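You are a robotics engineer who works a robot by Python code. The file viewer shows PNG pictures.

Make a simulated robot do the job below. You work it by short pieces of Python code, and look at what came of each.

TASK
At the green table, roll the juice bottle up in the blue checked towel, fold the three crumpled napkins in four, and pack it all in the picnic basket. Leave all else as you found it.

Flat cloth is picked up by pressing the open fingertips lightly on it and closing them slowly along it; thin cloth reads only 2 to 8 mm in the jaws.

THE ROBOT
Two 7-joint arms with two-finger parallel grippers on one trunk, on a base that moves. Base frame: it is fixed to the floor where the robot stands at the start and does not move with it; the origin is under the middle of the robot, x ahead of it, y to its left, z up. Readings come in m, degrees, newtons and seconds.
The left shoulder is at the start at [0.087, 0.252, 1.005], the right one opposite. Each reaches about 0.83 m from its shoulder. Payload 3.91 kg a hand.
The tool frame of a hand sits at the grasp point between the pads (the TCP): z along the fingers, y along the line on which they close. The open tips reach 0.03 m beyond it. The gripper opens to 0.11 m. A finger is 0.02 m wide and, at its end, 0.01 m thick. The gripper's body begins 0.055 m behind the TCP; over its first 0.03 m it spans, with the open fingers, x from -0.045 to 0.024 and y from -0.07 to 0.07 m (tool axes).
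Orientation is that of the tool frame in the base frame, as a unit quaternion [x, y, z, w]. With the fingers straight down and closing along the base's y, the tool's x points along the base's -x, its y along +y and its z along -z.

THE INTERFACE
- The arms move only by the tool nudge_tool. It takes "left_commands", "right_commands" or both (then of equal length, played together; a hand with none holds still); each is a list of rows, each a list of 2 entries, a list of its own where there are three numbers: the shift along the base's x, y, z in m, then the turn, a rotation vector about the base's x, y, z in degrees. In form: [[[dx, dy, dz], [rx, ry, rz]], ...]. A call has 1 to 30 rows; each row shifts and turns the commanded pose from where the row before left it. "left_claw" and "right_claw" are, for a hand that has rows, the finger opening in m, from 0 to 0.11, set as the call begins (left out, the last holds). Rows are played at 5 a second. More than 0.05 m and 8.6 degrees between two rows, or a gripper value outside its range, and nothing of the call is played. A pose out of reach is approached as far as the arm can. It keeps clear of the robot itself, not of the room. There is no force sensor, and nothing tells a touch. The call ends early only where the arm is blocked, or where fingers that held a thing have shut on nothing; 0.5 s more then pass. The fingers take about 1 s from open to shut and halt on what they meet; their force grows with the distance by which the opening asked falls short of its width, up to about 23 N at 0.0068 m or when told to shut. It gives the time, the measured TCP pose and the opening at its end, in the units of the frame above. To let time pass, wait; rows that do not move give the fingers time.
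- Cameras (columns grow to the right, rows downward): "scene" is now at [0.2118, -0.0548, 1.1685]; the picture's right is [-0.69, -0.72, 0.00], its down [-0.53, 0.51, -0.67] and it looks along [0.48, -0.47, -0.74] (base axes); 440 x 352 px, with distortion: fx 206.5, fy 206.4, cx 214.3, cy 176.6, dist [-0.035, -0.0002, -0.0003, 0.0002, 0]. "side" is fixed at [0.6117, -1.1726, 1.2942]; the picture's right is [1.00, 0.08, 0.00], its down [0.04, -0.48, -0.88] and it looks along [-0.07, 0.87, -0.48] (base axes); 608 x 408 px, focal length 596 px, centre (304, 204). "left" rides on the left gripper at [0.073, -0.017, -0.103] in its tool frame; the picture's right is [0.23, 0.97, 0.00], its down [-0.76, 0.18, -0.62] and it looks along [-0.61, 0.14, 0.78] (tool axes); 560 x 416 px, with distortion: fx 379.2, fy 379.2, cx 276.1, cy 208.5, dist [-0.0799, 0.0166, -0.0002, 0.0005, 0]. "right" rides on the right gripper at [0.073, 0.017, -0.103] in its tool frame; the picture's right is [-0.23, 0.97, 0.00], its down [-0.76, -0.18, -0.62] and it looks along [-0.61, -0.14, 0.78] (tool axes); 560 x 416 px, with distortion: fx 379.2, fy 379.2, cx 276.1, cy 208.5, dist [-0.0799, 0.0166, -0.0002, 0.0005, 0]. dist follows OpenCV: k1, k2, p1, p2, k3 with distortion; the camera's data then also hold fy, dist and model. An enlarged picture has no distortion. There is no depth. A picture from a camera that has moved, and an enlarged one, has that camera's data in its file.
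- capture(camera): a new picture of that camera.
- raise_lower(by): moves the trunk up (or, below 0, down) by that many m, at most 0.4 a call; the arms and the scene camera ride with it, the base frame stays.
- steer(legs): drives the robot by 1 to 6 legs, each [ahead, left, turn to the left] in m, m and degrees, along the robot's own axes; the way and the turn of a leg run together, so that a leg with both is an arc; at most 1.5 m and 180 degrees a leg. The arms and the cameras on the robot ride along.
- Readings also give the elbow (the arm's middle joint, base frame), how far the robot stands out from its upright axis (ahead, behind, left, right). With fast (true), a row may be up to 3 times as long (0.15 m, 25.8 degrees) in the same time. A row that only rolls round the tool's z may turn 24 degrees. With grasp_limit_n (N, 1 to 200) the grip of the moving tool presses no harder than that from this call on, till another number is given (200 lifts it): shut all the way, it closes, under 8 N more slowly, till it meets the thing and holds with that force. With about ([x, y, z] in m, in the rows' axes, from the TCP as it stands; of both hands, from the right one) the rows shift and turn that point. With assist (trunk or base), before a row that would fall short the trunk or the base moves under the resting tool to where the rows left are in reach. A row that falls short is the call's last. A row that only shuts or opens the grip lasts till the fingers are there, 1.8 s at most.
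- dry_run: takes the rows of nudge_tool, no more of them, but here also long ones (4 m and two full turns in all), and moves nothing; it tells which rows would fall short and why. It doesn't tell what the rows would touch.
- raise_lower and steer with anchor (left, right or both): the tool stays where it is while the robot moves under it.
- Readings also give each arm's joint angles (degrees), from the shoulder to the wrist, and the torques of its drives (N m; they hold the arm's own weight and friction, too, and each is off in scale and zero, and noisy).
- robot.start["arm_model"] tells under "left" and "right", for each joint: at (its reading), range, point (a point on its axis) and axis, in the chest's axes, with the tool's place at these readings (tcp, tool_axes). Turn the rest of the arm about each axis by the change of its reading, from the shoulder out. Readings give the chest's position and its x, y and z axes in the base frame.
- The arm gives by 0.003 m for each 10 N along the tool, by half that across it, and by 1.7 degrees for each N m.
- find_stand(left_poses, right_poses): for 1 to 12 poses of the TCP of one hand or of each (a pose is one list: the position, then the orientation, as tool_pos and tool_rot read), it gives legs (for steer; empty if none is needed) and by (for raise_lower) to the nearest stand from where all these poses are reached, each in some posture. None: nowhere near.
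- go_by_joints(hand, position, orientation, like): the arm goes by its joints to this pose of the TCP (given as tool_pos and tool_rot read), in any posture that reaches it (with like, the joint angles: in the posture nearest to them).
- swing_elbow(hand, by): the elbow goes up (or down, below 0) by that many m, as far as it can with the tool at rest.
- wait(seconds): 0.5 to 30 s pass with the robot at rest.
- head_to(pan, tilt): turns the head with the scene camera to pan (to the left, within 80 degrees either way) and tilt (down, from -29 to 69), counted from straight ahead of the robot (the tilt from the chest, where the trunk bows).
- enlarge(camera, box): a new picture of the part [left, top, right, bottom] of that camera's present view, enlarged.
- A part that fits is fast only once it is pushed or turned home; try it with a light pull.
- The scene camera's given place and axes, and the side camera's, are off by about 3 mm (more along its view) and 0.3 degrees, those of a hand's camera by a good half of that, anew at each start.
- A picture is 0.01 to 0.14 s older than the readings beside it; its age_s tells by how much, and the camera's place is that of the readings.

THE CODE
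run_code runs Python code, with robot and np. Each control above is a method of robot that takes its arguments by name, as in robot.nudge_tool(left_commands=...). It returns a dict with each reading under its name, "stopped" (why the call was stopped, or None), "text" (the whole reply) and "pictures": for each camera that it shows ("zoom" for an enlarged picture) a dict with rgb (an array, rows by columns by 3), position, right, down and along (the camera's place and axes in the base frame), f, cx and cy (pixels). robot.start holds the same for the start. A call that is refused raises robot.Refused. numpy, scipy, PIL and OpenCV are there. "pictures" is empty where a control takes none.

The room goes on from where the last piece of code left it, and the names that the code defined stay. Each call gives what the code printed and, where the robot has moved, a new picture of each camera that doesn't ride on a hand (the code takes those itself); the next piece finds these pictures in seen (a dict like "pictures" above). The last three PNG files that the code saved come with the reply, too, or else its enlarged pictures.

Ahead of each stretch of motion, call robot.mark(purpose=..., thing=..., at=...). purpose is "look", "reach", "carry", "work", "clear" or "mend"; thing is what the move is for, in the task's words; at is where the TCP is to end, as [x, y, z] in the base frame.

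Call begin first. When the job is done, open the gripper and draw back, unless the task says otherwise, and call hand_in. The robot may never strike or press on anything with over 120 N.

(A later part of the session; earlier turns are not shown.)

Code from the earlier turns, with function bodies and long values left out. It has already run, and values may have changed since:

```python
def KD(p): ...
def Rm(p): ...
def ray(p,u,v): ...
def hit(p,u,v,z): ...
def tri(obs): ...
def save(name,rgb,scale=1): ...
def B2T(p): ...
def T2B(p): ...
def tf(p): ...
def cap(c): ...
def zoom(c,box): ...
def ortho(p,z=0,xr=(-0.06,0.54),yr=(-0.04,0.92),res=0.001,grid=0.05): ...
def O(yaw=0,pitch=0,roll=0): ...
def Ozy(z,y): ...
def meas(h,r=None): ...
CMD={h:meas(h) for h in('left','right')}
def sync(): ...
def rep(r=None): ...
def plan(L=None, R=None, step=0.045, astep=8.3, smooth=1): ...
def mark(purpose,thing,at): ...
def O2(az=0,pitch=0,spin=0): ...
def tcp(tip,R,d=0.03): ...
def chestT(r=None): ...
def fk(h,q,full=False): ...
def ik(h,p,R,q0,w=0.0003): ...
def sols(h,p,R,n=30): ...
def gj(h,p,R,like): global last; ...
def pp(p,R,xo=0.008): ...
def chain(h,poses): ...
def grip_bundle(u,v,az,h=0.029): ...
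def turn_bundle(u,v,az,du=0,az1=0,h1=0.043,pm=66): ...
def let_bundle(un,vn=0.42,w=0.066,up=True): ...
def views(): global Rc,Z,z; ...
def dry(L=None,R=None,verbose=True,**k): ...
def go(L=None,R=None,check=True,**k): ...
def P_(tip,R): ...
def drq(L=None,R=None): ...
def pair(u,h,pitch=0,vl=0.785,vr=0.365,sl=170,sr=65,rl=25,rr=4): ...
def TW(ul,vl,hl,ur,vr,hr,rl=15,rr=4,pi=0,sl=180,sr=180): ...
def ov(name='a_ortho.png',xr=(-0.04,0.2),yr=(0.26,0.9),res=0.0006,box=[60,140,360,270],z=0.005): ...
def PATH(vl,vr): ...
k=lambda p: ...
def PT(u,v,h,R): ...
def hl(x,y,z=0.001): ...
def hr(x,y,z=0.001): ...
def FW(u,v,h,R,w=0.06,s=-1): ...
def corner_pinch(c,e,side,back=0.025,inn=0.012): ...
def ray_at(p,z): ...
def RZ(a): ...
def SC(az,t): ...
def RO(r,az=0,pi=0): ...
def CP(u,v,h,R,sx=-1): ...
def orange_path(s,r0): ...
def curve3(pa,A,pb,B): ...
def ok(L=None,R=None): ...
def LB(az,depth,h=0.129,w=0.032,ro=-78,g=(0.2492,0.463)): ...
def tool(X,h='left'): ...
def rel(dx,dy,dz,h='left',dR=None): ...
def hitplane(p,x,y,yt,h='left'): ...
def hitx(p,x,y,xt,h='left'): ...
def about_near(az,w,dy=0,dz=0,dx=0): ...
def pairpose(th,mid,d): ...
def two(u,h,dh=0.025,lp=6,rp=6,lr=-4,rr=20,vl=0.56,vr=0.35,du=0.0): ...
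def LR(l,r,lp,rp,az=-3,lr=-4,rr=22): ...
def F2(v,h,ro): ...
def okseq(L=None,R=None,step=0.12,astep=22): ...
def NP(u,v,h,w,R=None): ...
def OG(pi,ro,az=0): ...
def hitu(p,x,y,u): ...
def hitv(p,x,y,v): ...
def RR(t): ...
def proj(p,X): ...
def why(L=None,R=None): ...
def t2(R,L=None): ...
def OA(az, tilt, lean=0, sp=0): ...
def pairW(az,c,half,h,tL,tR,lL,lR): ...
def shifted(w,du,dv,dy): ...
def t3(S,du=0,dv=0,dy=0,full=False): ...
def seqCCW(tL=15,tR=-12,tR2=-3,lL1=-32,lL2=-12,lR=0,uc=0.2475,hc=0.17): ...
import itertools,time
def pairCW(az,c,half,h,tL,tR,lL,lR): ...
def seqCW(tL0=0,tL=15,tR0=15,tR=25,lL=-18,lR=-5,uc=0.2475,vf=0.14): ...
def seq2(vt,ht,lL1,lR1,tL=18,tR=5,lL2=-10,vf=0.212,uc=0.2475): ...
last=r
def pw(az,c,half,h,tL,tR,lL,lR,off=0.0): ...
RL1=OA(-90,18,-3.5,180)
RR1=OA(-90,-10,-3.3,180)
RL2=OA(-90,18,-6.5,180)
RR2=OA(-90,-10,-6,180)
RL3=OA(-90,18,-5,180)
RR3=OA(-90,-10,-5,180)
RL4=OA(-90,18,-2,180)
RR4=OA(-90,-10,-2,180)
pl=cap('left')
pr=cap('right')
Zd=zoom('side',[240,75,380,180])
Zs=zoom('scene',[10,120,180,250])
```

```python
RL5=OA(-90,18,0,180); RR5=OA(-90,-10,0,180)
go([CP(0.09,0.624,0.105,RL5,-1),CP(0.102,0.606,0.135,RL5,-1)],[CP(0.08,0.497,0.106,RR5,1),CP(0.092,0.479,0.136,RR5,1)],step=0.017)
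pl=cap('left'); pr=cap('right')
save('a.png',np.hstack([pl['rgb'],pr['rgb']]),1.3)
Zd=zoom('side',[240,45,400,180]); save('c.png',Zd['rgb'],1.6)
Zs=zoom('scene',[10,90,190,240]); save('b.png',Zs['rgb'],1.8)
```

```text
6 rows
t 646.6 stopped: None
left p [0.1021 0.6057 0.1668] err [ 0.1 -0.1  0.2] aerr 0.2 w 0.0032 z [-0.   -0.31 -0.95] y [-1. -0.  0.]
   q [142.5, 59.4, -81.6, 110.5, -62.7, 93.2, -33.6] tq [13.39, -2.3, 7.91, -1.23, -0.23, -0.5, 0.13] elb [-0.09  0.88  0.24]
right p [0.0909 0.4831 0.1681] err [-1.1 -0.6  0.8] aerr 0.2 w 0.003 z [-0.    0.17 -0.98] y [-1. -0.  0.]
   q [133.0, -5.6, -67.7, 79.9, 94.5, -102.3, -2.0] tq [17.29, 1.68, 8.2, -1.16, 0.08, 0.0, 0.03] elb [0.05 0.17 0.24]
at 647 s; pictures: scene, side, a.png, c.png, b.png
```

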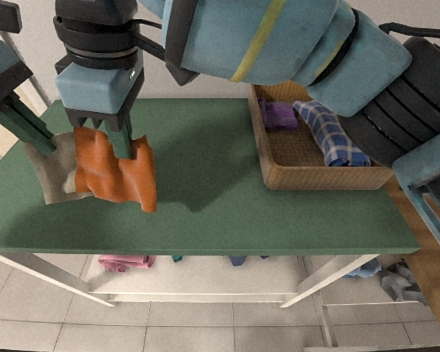

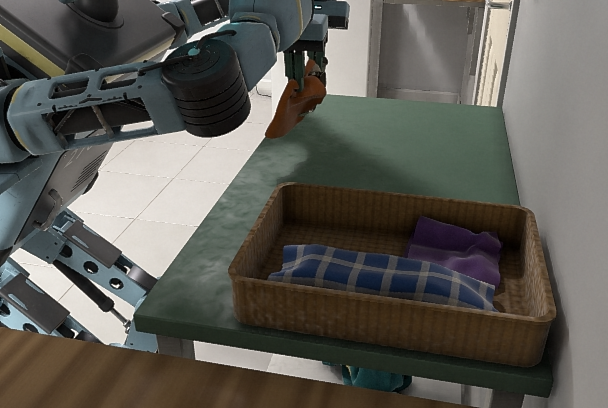

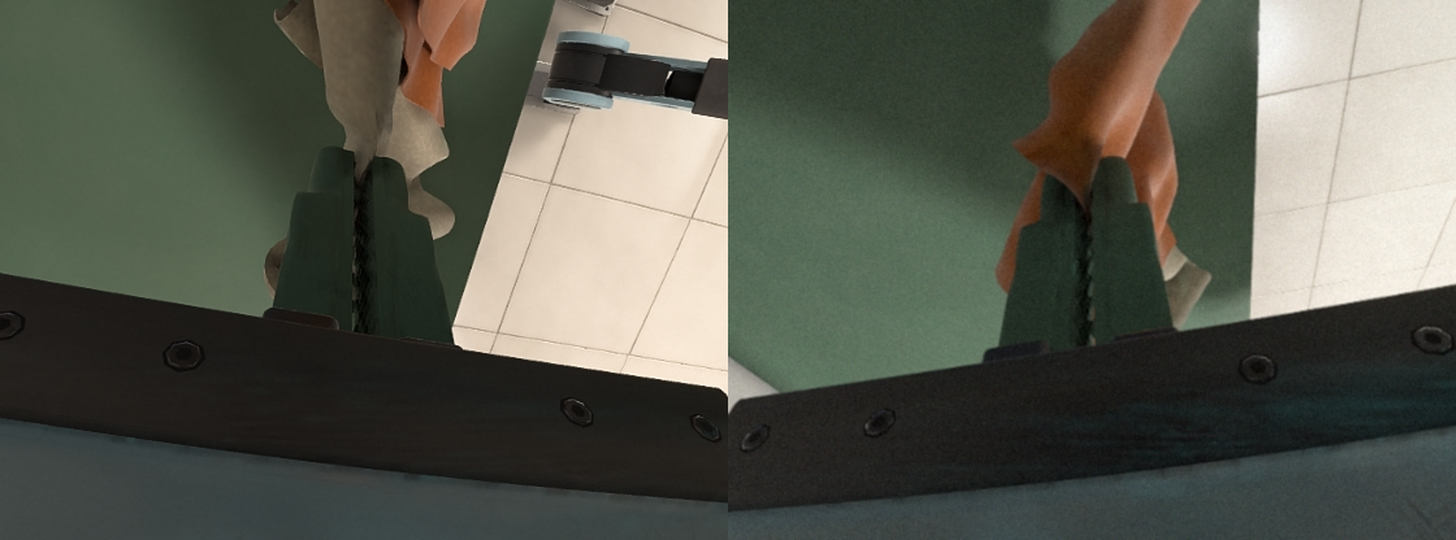

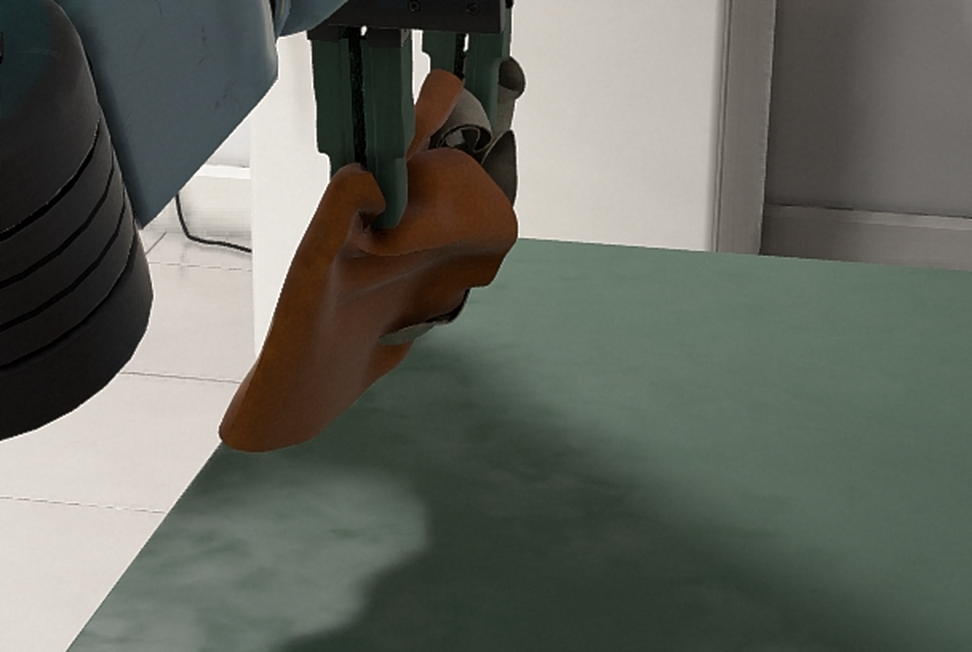

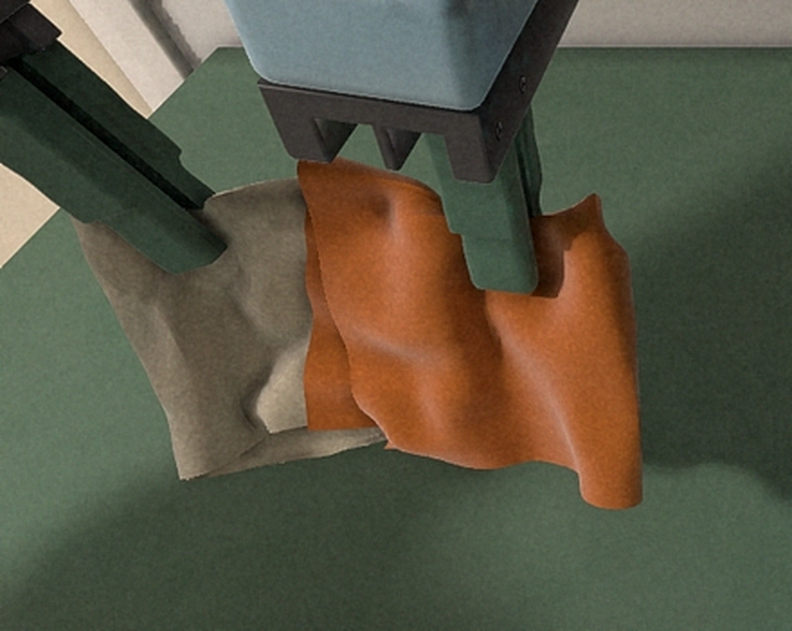

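```python
print('orange spine bottom',tri([(Zd,232/1.6,445/1.6),(Zs,612/1.8,507/1.8)]))
print('orange spine top',tri([(Zd,383/1.6,208/1.6),(Zs,597/1.8,194/1.8)]))
print('beige spine bottom',tri([(pl,447/1.3,228/1.3),(Zs,182/1.8,478/1.8)]))
print('orange 2nd corner',tri([(pl,442/1.3,126/1.3),(Zs,308/1.8,428/1.8)]))
print('orange top corner',tri([(pl,446/1.3,70/1.3),(Zs,386/1.8,447/1.8)]))
print('beige spine top',tri([(Zd,512/1.6,60/1.6),(pl,272/1.3,268/1.3)]))
for h in('left','right'):
    p,R=meas(h); print(h,p+R.apply([0,0,0.03]))
```

```text
orange spine bottom (array([0.0422, 0.4658, 0.0525]), array([0.0017, 0.0017]))
orange spine top (array([0.1059, 0.458 , 0.1551]), array([0.0013, 0.0013]))
beige spine bottom (array([0.0455, 0.6227, 0.0683]), array([0.0048, 0.0048]))
orange 2nd corner (array([0.0632, 0.5777, 0.0777]), array([0.0046, 0.0046]))
orange top corner (array([0.0644, 0.5545, 0.0633]), array([0.0044, 0.0044]))
beige spine top (array([0.1226, 0.6161, 0.1675]), array([0.0001, 0.0001]))
left [0.1021 0.5964 0.1383]
right [0.0908 0.4883 0.1386]
at 647 s; pictures: none, as the robot has not moved
```

```python
def pq(a,c,h,tL,tR,lL,lR,half=0.0545):
    # a: 0 (as picked) .. 1 (turned)
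    azl=-95.8+a*94.8; azo=-90+a*92
    d=RZ(azl).apply([1,0,0]); c=np.array([c[0],c[1],h])
    return PT(*(c-half*d),OA(azo,tL,lL,180)),PT(*(c+half*d),OA(azo,tR,lR,180))
BC=B2T(last['chest position']); BC[2]=0
def seq3(tL,tR,lL,lR,half,lf=-11):
    A=[pq(0.2,(0.14,0.47),0.165,tL*0.3+18*0.7,-8,-3,0,0.0545),pq(0.6,(0.205,0.36),0.183,tL,tR*0.5-2,-12,lR*0.5,(half+0.0545)/2),pq(0.9,(0.24,0.25),0.185,tL,tR,lL*0.85,lR,half),pq(1,(0.248,0.175),0.145,tL,tR,lL,lR,half)]
    B=[pq(1,(0.248,0.168),0.095,tL,tR,lL,lR,half),pq(1,(0.248,0.192),0.06,tL,tR,lL*0.75,lR,half),pq(1,(0.248,0.208),0.024,tL,tR,lf,lR*0.7,half)]
    return A,B
for tL,tR,lL,lR,half in itertools.product((18,24),(0,4),(-24,),(-8,0),(0.0545,0.06)):
    A,B=seq3(tL,tR,lL,lR,half)
    print(tL,tR,lL,lR,half,t3(A+B))
```

```text
18 0 -24 -8 0.0545 True
18 0 -24 -8 0.06 True
18 0 -24 0 0.0545 True
18 0 -24 0 0.06 True
18 4 -24 -8 0.0545 True
18 4 -24 -8 0.06 True
18 4 -24 0 0.0545 True
18 4 -24 0 0.06 True
24 0 -24 -8 0.0545 True
24 0 -24 -8 0.06 True
24 0 -24 0 0.0545 True
24 0 -24 0 0.06 True
24 4 -24 -8 0.0545 True
24 4 -24 -8 0.06 True
24 4 -24 0 0.0545 True
24 4 -24 0 0.06 True
at 647 s; pictures: scene, side
```

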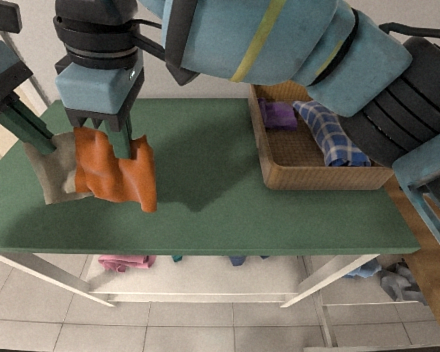

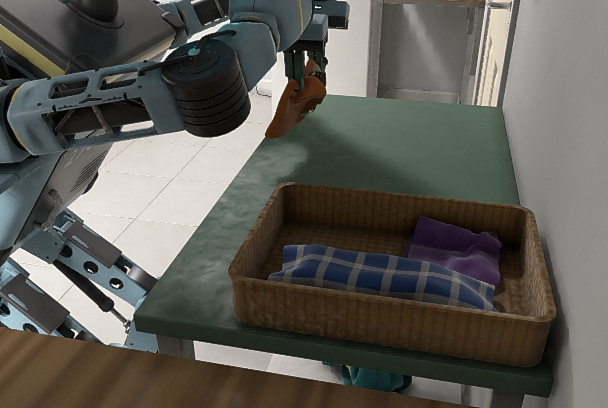

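```python
best=None
for tR,lL,lR in ((-6,-18,-6),(-6,-22,-6),(-3,-18,-8),(-3,-22,-8),(0,-20,-8),(0,-24,-8)):
    A,B=seq3(18,tR,lL,lR,0.0545)
    r=t3(A+B); r2=dry([s[0] for s in A],[s[1] for s in A],verbose=False,step=0.028) if r is True else None
    print(tR,lL,lR,r,r2)
    if r is True and r2 and best is None: best=(tR,lL,lR)
print(best)
A,B=seq3(18,*best,0.0545)
go([s[0] for s in A],[s[1] for s in A],step=0.028,astep=7)
pl=cap('left'); pr=cap('right')
save('a.png',np.hstack([pl['rgb'],pr['rgb']]),1.3)
Z2=zoom('side',[220,110,500,340]); save('c.png',Z2['rgb'],1.6)
Z=zoom('scene',[220,60,410,210]); save('b.png',Z['rgb'],1.8)
```

```text
-6 -18 -6 ([1, 3, 5, 6, 7, 8, 9], 'right hand would fall short: row 5 (row 5: joint 6 at its end (1 is at the shoulder); short by 0.021 m and 6.0 degrees; anoth') None
-6 -22 -6 ([1, 3, 5, 6, 7, 8, 9], 'right hand would fall short: row 5 (row 5: joint 6 at its end (1 is at the shoulder); short by 0.021 m and 6.0 degrees; anoth') None
-3 -18 -8 True True
-3 -22 -8 True True
0 -20 -8 True True
0 -24 -8 True True
(-3, -18, -8)
19 rows
t 651.0 stopped: None
left p [0.1835 0.1839 0.172 ] err [-0.5 -0.6 -0.1] aerr 0.6 w 0.0032 z [ 0.33 -0.28 -0.9 ] y [ 0.03 -0.95  0.31]
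   q [153.2, -9.8, -97.6, 66.6, -75.1, 69.1, 82.0] tq [16.6, 5.38, 6.69, -2.34, -0.47, -0.59, 0.08] elb [0.01 0.53 0.33]
right p [0.3032 0.1779 0.1756] err [-0.7 -0.4  0.9] aerr 0.2 w 0.003 z [-0.05 -0.14 -0.99] y [ 0.03 -0.99  0.14]
   q [143.7, 10.7, -92.5, 40.9, 95.4, -110.4, -152.1] tq [20.96, -0.01, 5.05, -2.04, -0.16, -0.08, -0.01] elb [0.04 0.08 0.28]
at 652 s; pictures: scene, side, a.png, c.png, b.png
```

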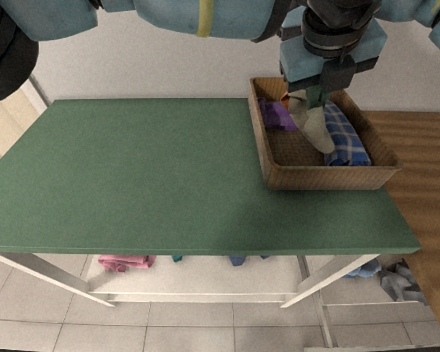

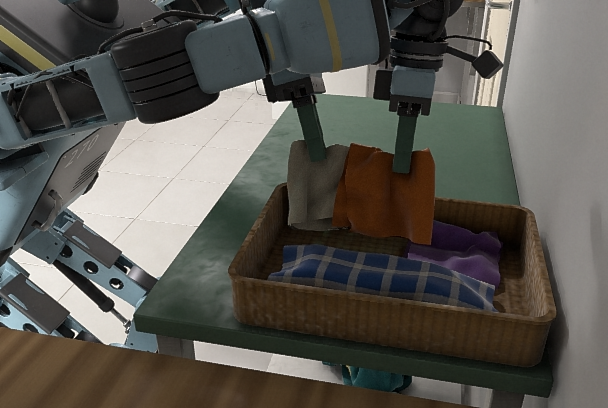

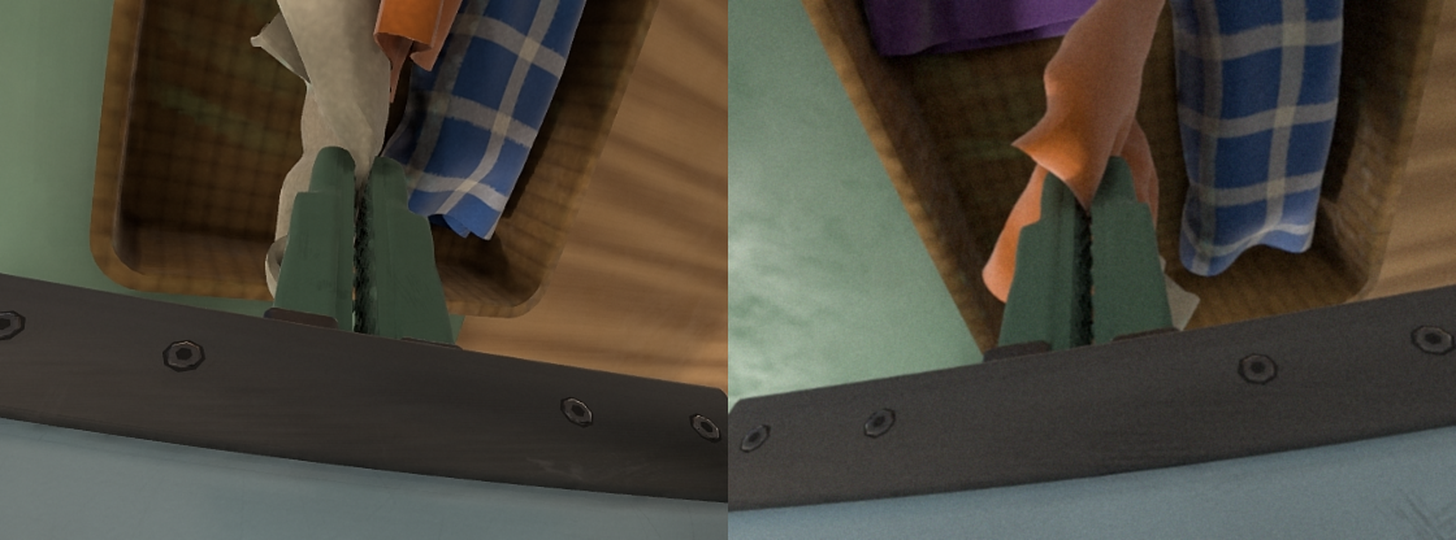

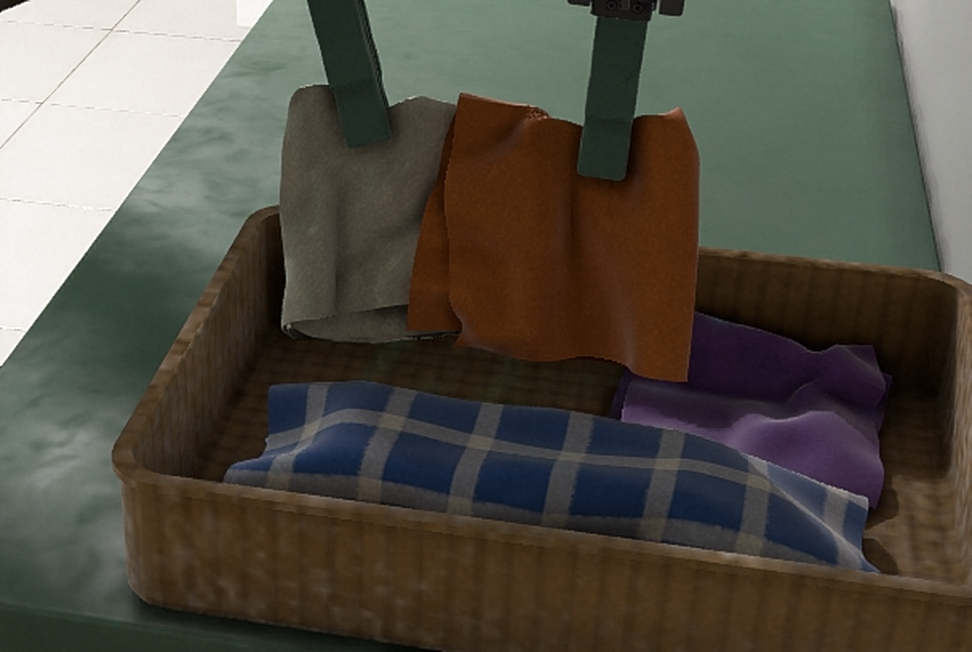

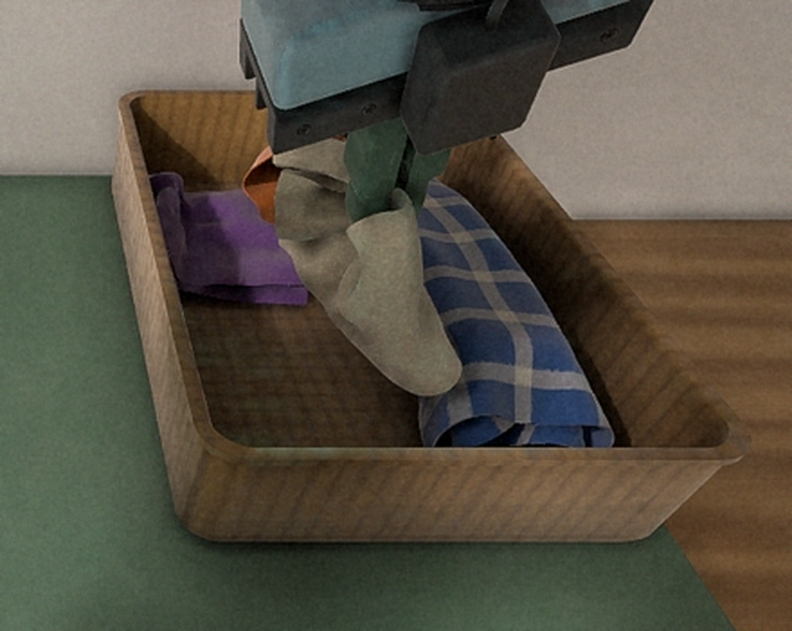

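```python
print('beige spine bottom',tri([(Z2,286/1.6,330/1.6),(Z,452/1.8,388/1.8)]))
print('beige spine top',tri([(Z2,297/1.6,90/1.6),(Z,400/1.8,192/1.8)]))
print('orange 2nd corner',tri([(Z2,408/1.6,329/1.6),(pl,391/1.3,101/1.3)]))
print('orange top corner',tri([(Z2,457/1.6,346/1.6),(pl,430/1.3,70/1.3)]))
print('orange spine top',tri([(Z2,680/1.6,108/1.6),(pr,(1013-728)/1.3,145/1.3)]))
print('orange spine bottom',[np.round(hitv(Z2,686/1.6,380/1.6,v),3) for v in (0.11,0.125,0.14)])
print('beige spine mid',[np.round(hitv(Z2,281/1.6,180/1.6,v),3) for v in (0.15,0.17)])
for nm,(x,y,z) in dict(rollL1=(420,400,0.03),rollL2=(422,440,0.03)).items(): print(nm,np.round(hit(Z,x/1.8,y/1.8,z),3))
for nm,(x,y,z) in dict(rollL=(1178-728,130,0.035),rollL2=(1182-728,265,0.03),rollL3=(1170-728,20,0.035),purN=(885-728,55,0.02),rimI=(880-728,110,0.07),rimO=(860-728,110,0.07)).items(): print(nm,np.round(hit(pr,x/1.3,y/1.3,z),3))
for nm,(x,y,z) in dict(rimI=(113,200,0.07),rimO=(92,200,0.07),rimN=(200,283,0.07),rimNo=(200,300,0.07),flN=(200,228,0.008),flL=(135,150,0.008)).items(): print('L',nm,np.round(hit(pl,x/1.3,y/1.3,z),3))
```

```text
beige spine bottom (array([0.1653, 0.1319, 0.0706]), array([0.0018, 0.0018]))
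beige spine top (array([0.1614, 0.1946, 0.1694]), array([0.0046, 0.0046]))
orange 2nd corner (array([0.2225, 0.1396, 0.0751]), array([0.0005, 0.0005]))
orange top corner (array([0.2434, 0.1261, 0.0768]), array([0.0042, 0.0042]))
orange spine top (array([0.3351, 0.188 , 0.1753]), array([0.0005, 0.0005]))
orange spine bottom [array([0.349, 0.11 , 0.083]), array([0.35 , 0.125, 0.074]), array([0.35 , 0.14 , 0.064])]
beige spine mid [array([0.161, 0.15 , 0.14 ]), array([0.156, 0.17 , 0.13 ])]
rollL1 [0.197 0.119 0.03 ]
rollL2 [0.167 0.128 0.03 ]
rollL [0.257 0.116 0.035]
rollL2 [0.157 0.119 0.03 ]
rollL3 [0.314 0.115 0.035]
purN [0.327 0.25  0.02 ]
rimI [0.318 0.247 0.07 ]
rimO [0.32  0.254 0.07 ]
L rimI [0.158 0.247 0.07 ]
L rimO [0.157 0.254 0.07 ]
L rimN [0.125 0.207 0.07 ]
L rimNo [0.116 0.206 0.07 ]
L flN [0.131 0.202 0.008]
L flL [0.168 0.241 0.008]
at 652 s; pictures: none, as the robot has not moved
```

```python
B=[pq(1,(0.238,0.174),0.11,18,-3,-18,-8),pq(1,(0.235,0.175),0.082,18,-3,-18,-8),pq(1,(0.235,0.193),0.058,18,-3,-15,-8)]
go([s[0] for s in B],[s[1] for s in B],step=0.014)
pl=cap('left'); pr=cap('right')
save('a.png',np.hstack([pl['rgb'],pr['rgb']]),1.3)
Z2=zoom('side',[220,110,500,340]); save('c.png',Z2['rgb'],1.6)
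Z=zoom('scene',[220,60,410,210]); save('b.png',Z['rgb'],1.8)
```

```text
9 rows
t 653.9 stopped: None
left p [0.1713 0.2007 0.0844] err [ 0.4 -0.4 -1.2] aerr 0.1 w 0.0032 z [ 0.32 -0.23 -0.92] y [ 0.03 -0.97  0.26]
   q [149.2, -7.7, -105.0, 77.5, -80.3, 62.4, 89.5] tq [18.18, 5.37, 6.45, -2.63, -0.59, -0.3, -0.02] elb [0.03 0.54 0.31]
right p [0.2906 0.1964 0.0889] err [-0.4  0.1  1.2] aerr 0.3 w 0.003 z [-0.04 -0.14 -0.99] y [ 0.04 -0.99  0.14]
   q [136.6, 16.1, -93.5, 57.1, 94.6, -102.5, -141.5] tq [20.64, 0.21, 6.78, -1.97, -0.01, -0.16, 0.02] elb [0.05 0.04 0.24]
at 654 s; pictures: scene, side, a.png, c.png, b.png
```

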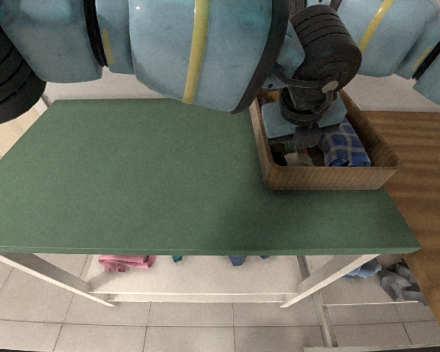

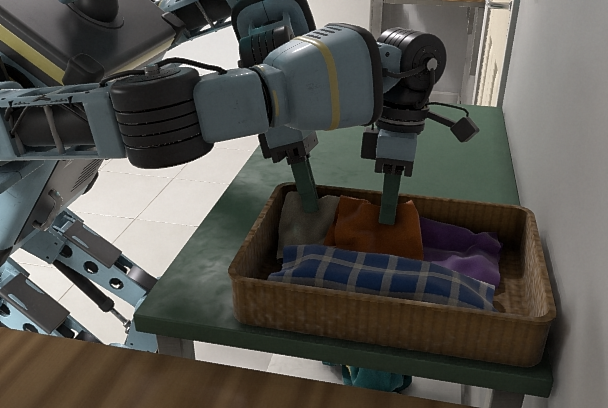

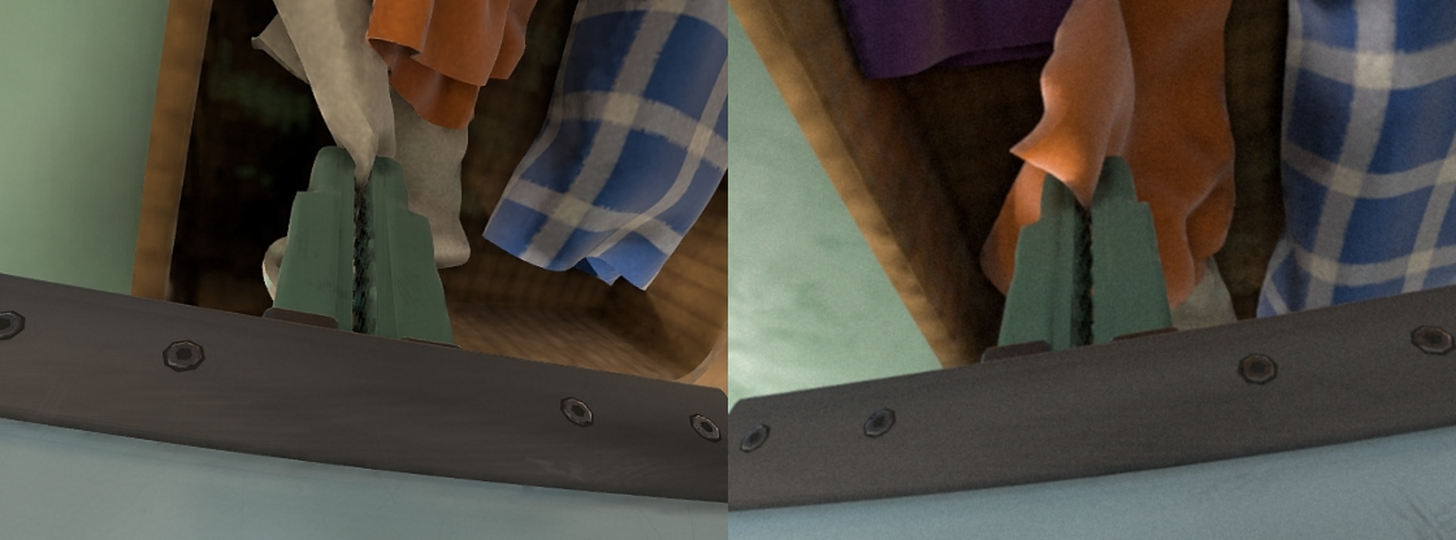

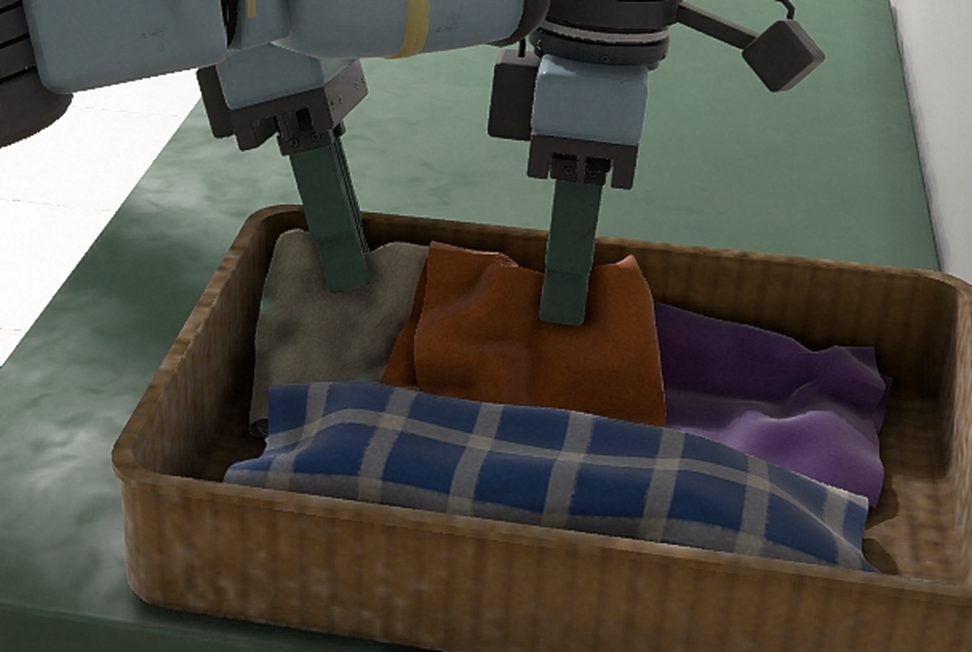

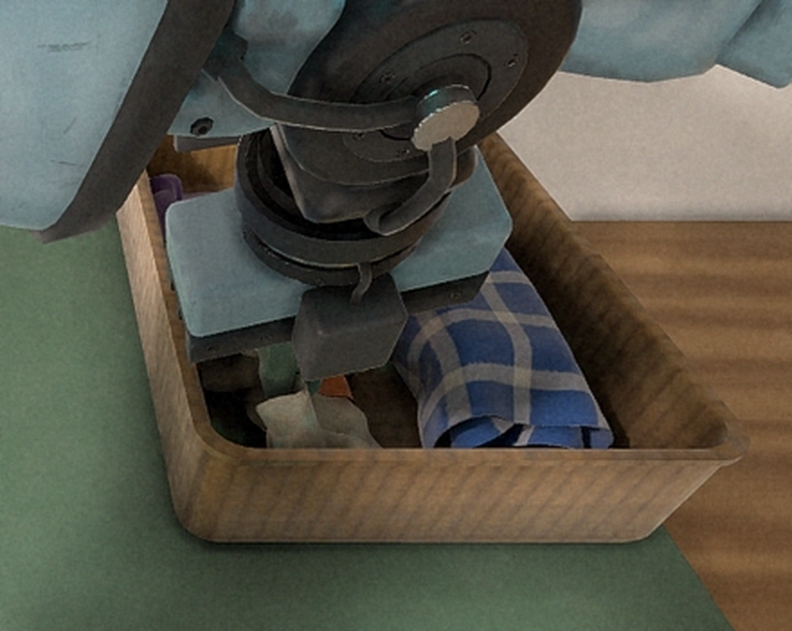

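```python
B=[pq(1,(0.236,0.204),0.04,18,-3,-13,-8),pq(1,(0.236,0.203),0.022,18,-3,-12.5,-9)]
go([s[0] for s in B],[s[1] for s in B],step=0.009)
pl=cap('left'); pr=cap('right')
save('a.png',np.hstack([pl['rgb'],pr['rgb']]),1.3)
Z2=zoom('side',[220,110,500,340]); save('c.png',Z2['rgb'],1.6)
Z=zoom('scene',[220,60,410,210]); save('b.png',Z['rgb'],1.8)
```

```text
6 rows
t 656.0 stopped: None
left p [0.1718 0.2096 0.0488] err [-0.2 -0.2 -1.1] aerr 0.4 w 0.0032 z [ 0.32 -0.19 -0.93] y [ 0.03 -0.98  0.21]
   q [147.4, -8.2, -108.8, 78.9, -82.2, 60.6, 90.7] tq [16.73, 4.73, 6.85, -1.62, -0.58, -0.36, 0.06] elb [0.03 0.54 0.3 ]
right p [0.2911 0.2066 0.0526] err [-0.8 -0.2  1. ] aerr 0.3 w 0.003 z [-0.04 -0.16 -0.99] y [ 0.04 -0.99  0.16]
   q [134.6, 14.8, -97.2, 57.6, 94.8, -98.6, -139.9] tq [21.11, -0.28, 6.59, -2.25, -0.14, -0.15, -0.02] elb [0.05 0.05 0.23]
at 656 s; pictures: scene, side, a.png, c.png, b.png
```

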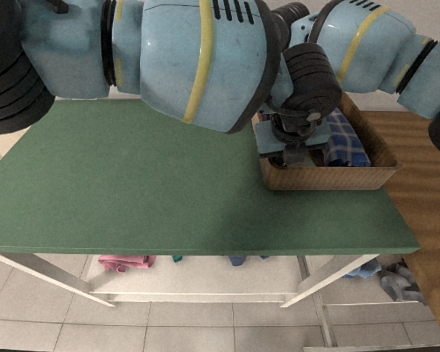

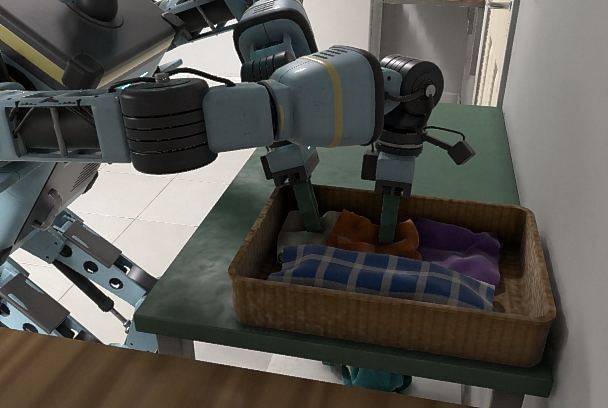

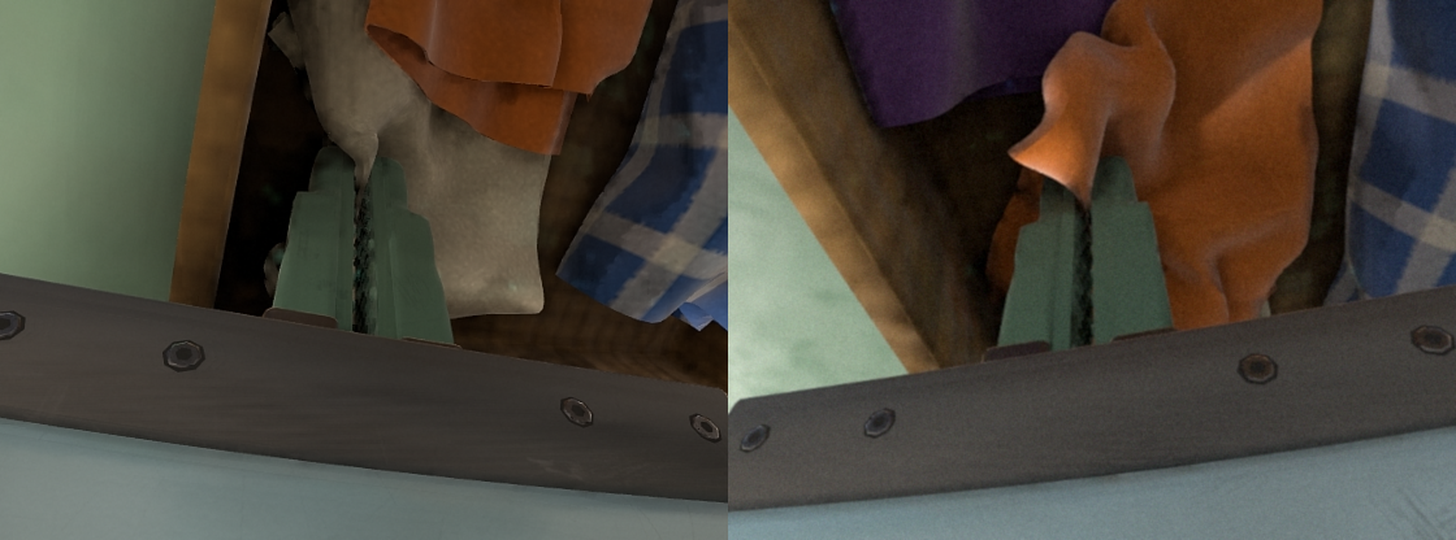

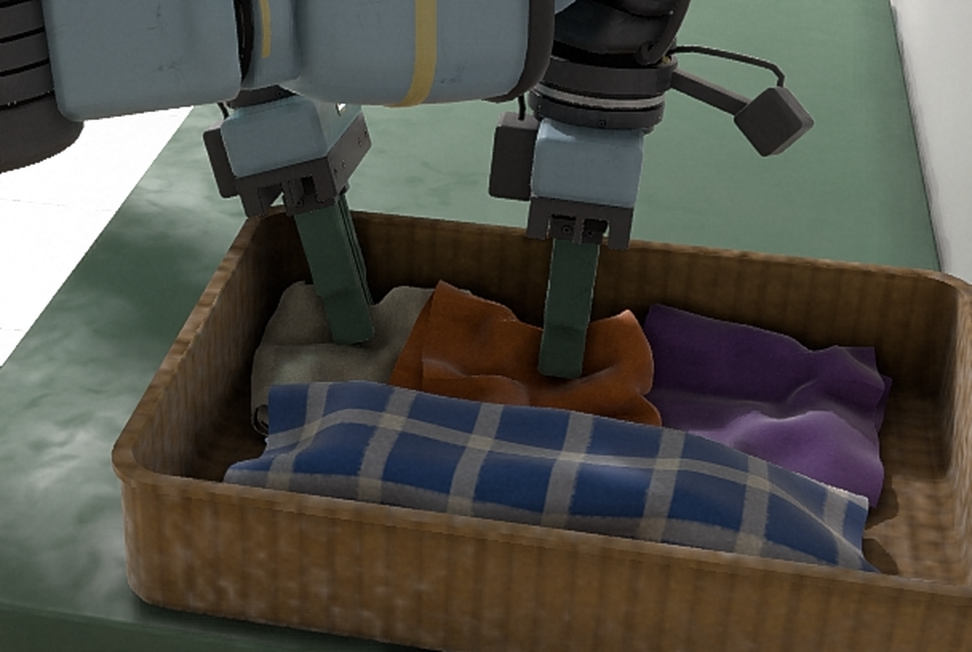

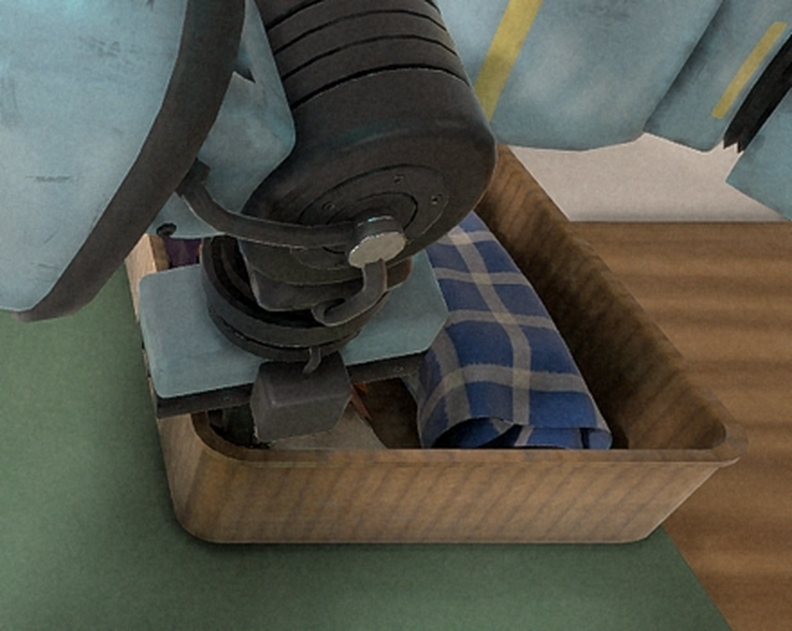

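```python
mark('clear','orange and beige napkins',PT(0.30,0.22,0.12,CMD['right'][1])[0])
go([None],[None],lc=0.03,rc=0.034,quiet=True)
pl=cap('left'); pr=cap('right')
save('b.png',np.hstack([pl['rgb'],pr['rgb']]),1.3)
go([rel(0,0,-0.035,'left'),rel(0,0,-0.08,'left')],[rel(0,0,-0.035,'right'),rel(0,0,-0.08,'right')],step=[0.012,0.025])
pl=cap('left'); pr=cap('right')
save('a.png',np.hstack([pl['rgb'],pr['rgb']]),1.3)
Z2=zoom('side',[250,170,530,330]); save('c.png',Z2['rgb'],1.8)
```

```text
5 rows
t 658.2 stopped: None
left p [0.147  0.2251 0.124 ] err [ 0.2 -0.3 -0.1] aerr 0.3 w 0.0301 z [ 0.32 -0.19 -0.93] y [ 0.03 -0.98  0.22]
   q [154.6, -3.8, -102.6, 84.3, -77.5, 66.9, 91.0] tq [16.4, 4.9, 7.11, -3.65, -0.49, -0.37, 0.13] elb [0.02 0.56 0.34]
right p [0.2949 0.2191 0.1319] err [-0.8 -0.3  1.4] aerr 0.2 w 0.0338 z [-0.04 -0.16 -0.99] y [ 0.04 -0.99  0.16]
   q [140.1, 9.6, -93.4, 47.9, 95.7, -106.7, -144.3] tq [20.93, 0.89, 5.65, -1.65, -0.09, -0.08, 0.08] elb [0.05 0.08 0.27]
at 658 s; pictures: scene, side, b.png, a.png, c.png
```

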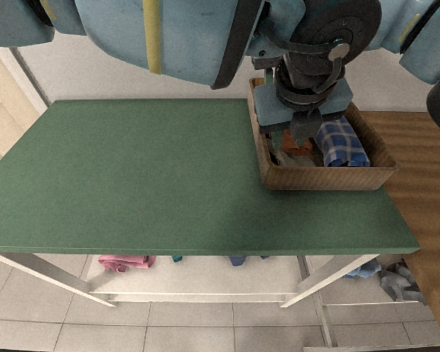

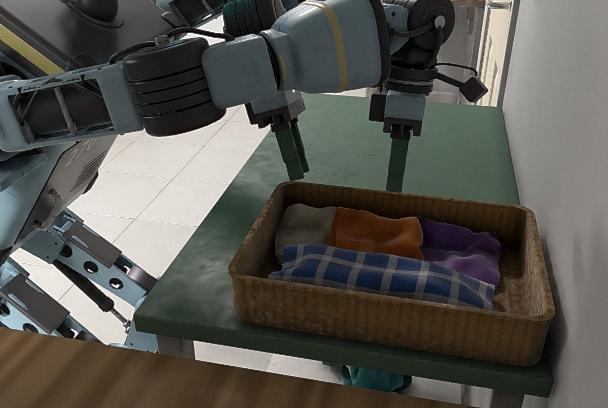

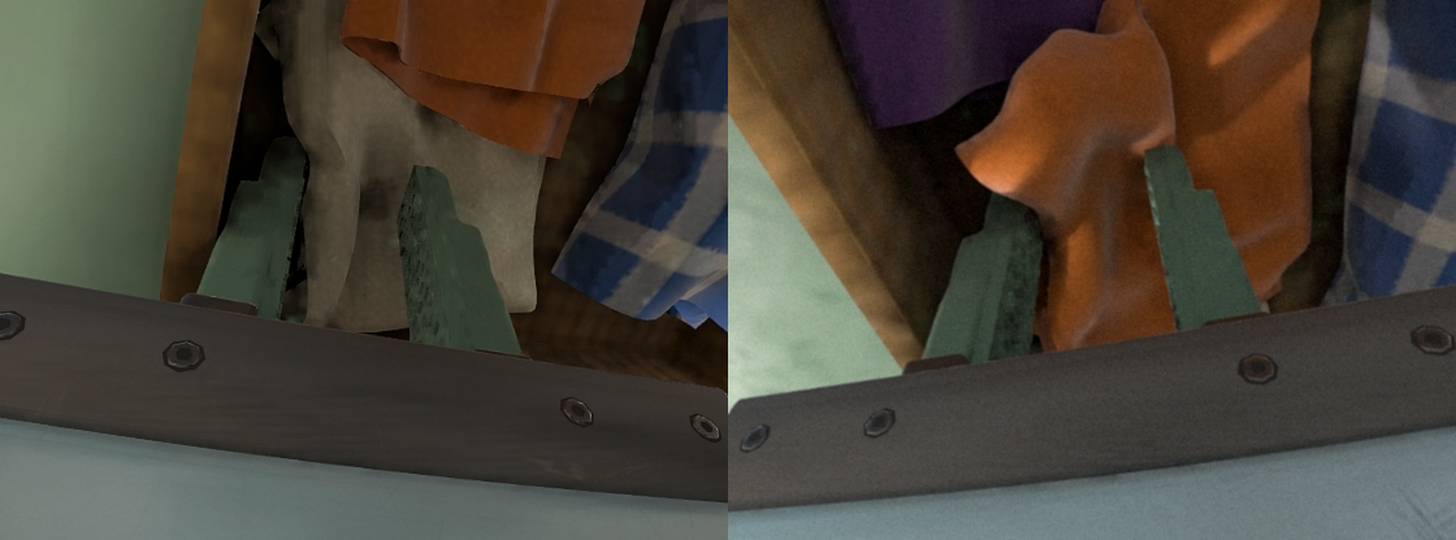

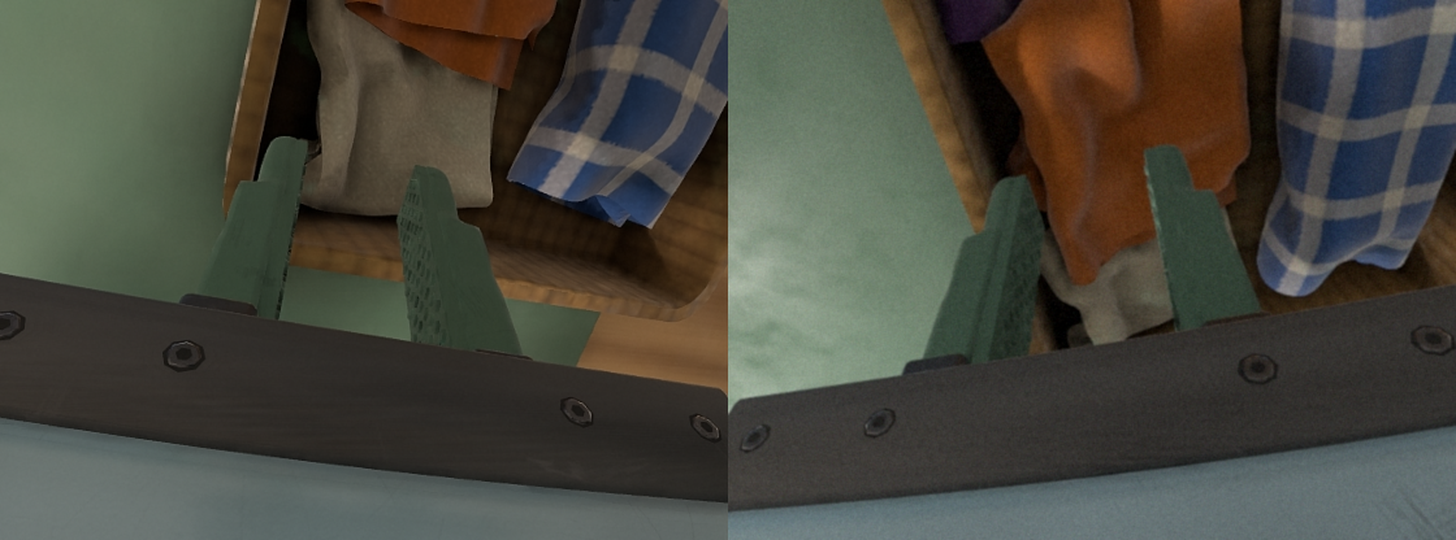

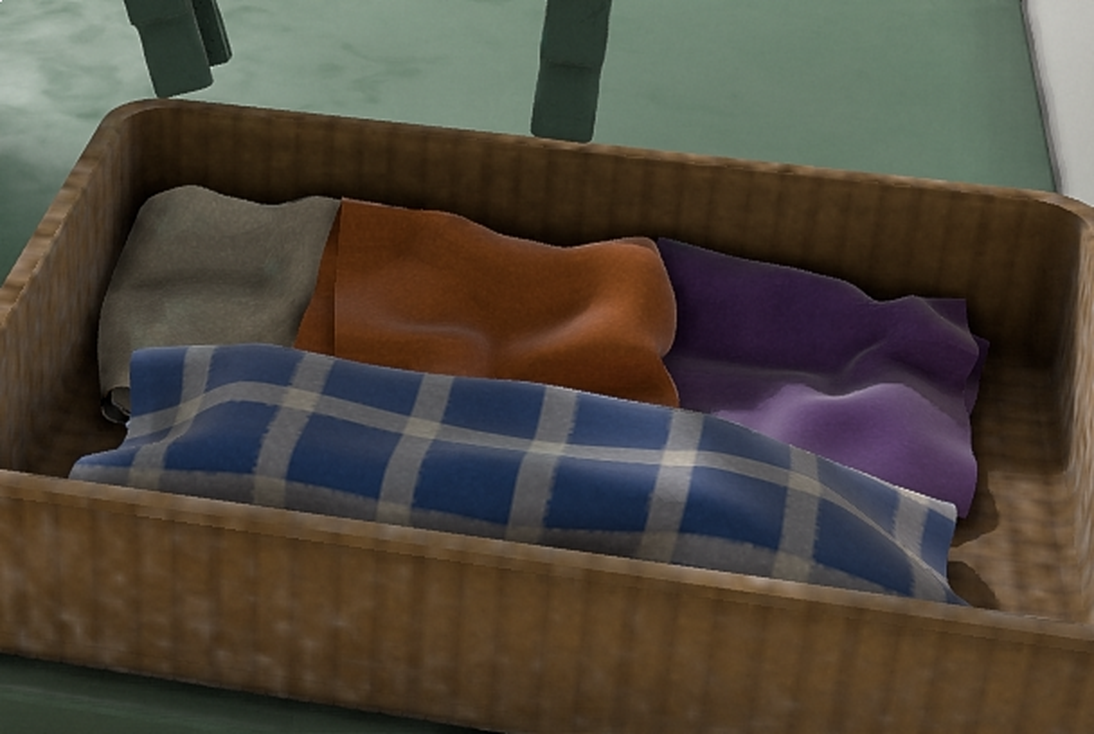

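```python
Za=zoom('left',[150,0,470,238]); save('a.png',Za['rgb'],2)
Zr=zoom('right',[130,0,470,280]); 
def gam(im,g=0.6): return (255*(np.asarray(im)/255.)**g)
save('a.png',gam(Za['rgb']),2); save('b.png',gam(Zr['rgb']),2)
Z3=zoom('side',[265,185,435,275]); save('c.png',gam(Z3['rgb'],0.7),2)
print(Za['rgb'].shape,Zr['rgb'].shape,Z3['rgb'].shape)
```

```text
(414, 560, 3) (414, 560, 3) (408, 608, 3)
at 658 s; pictures: a.png, b.png, c.png
```

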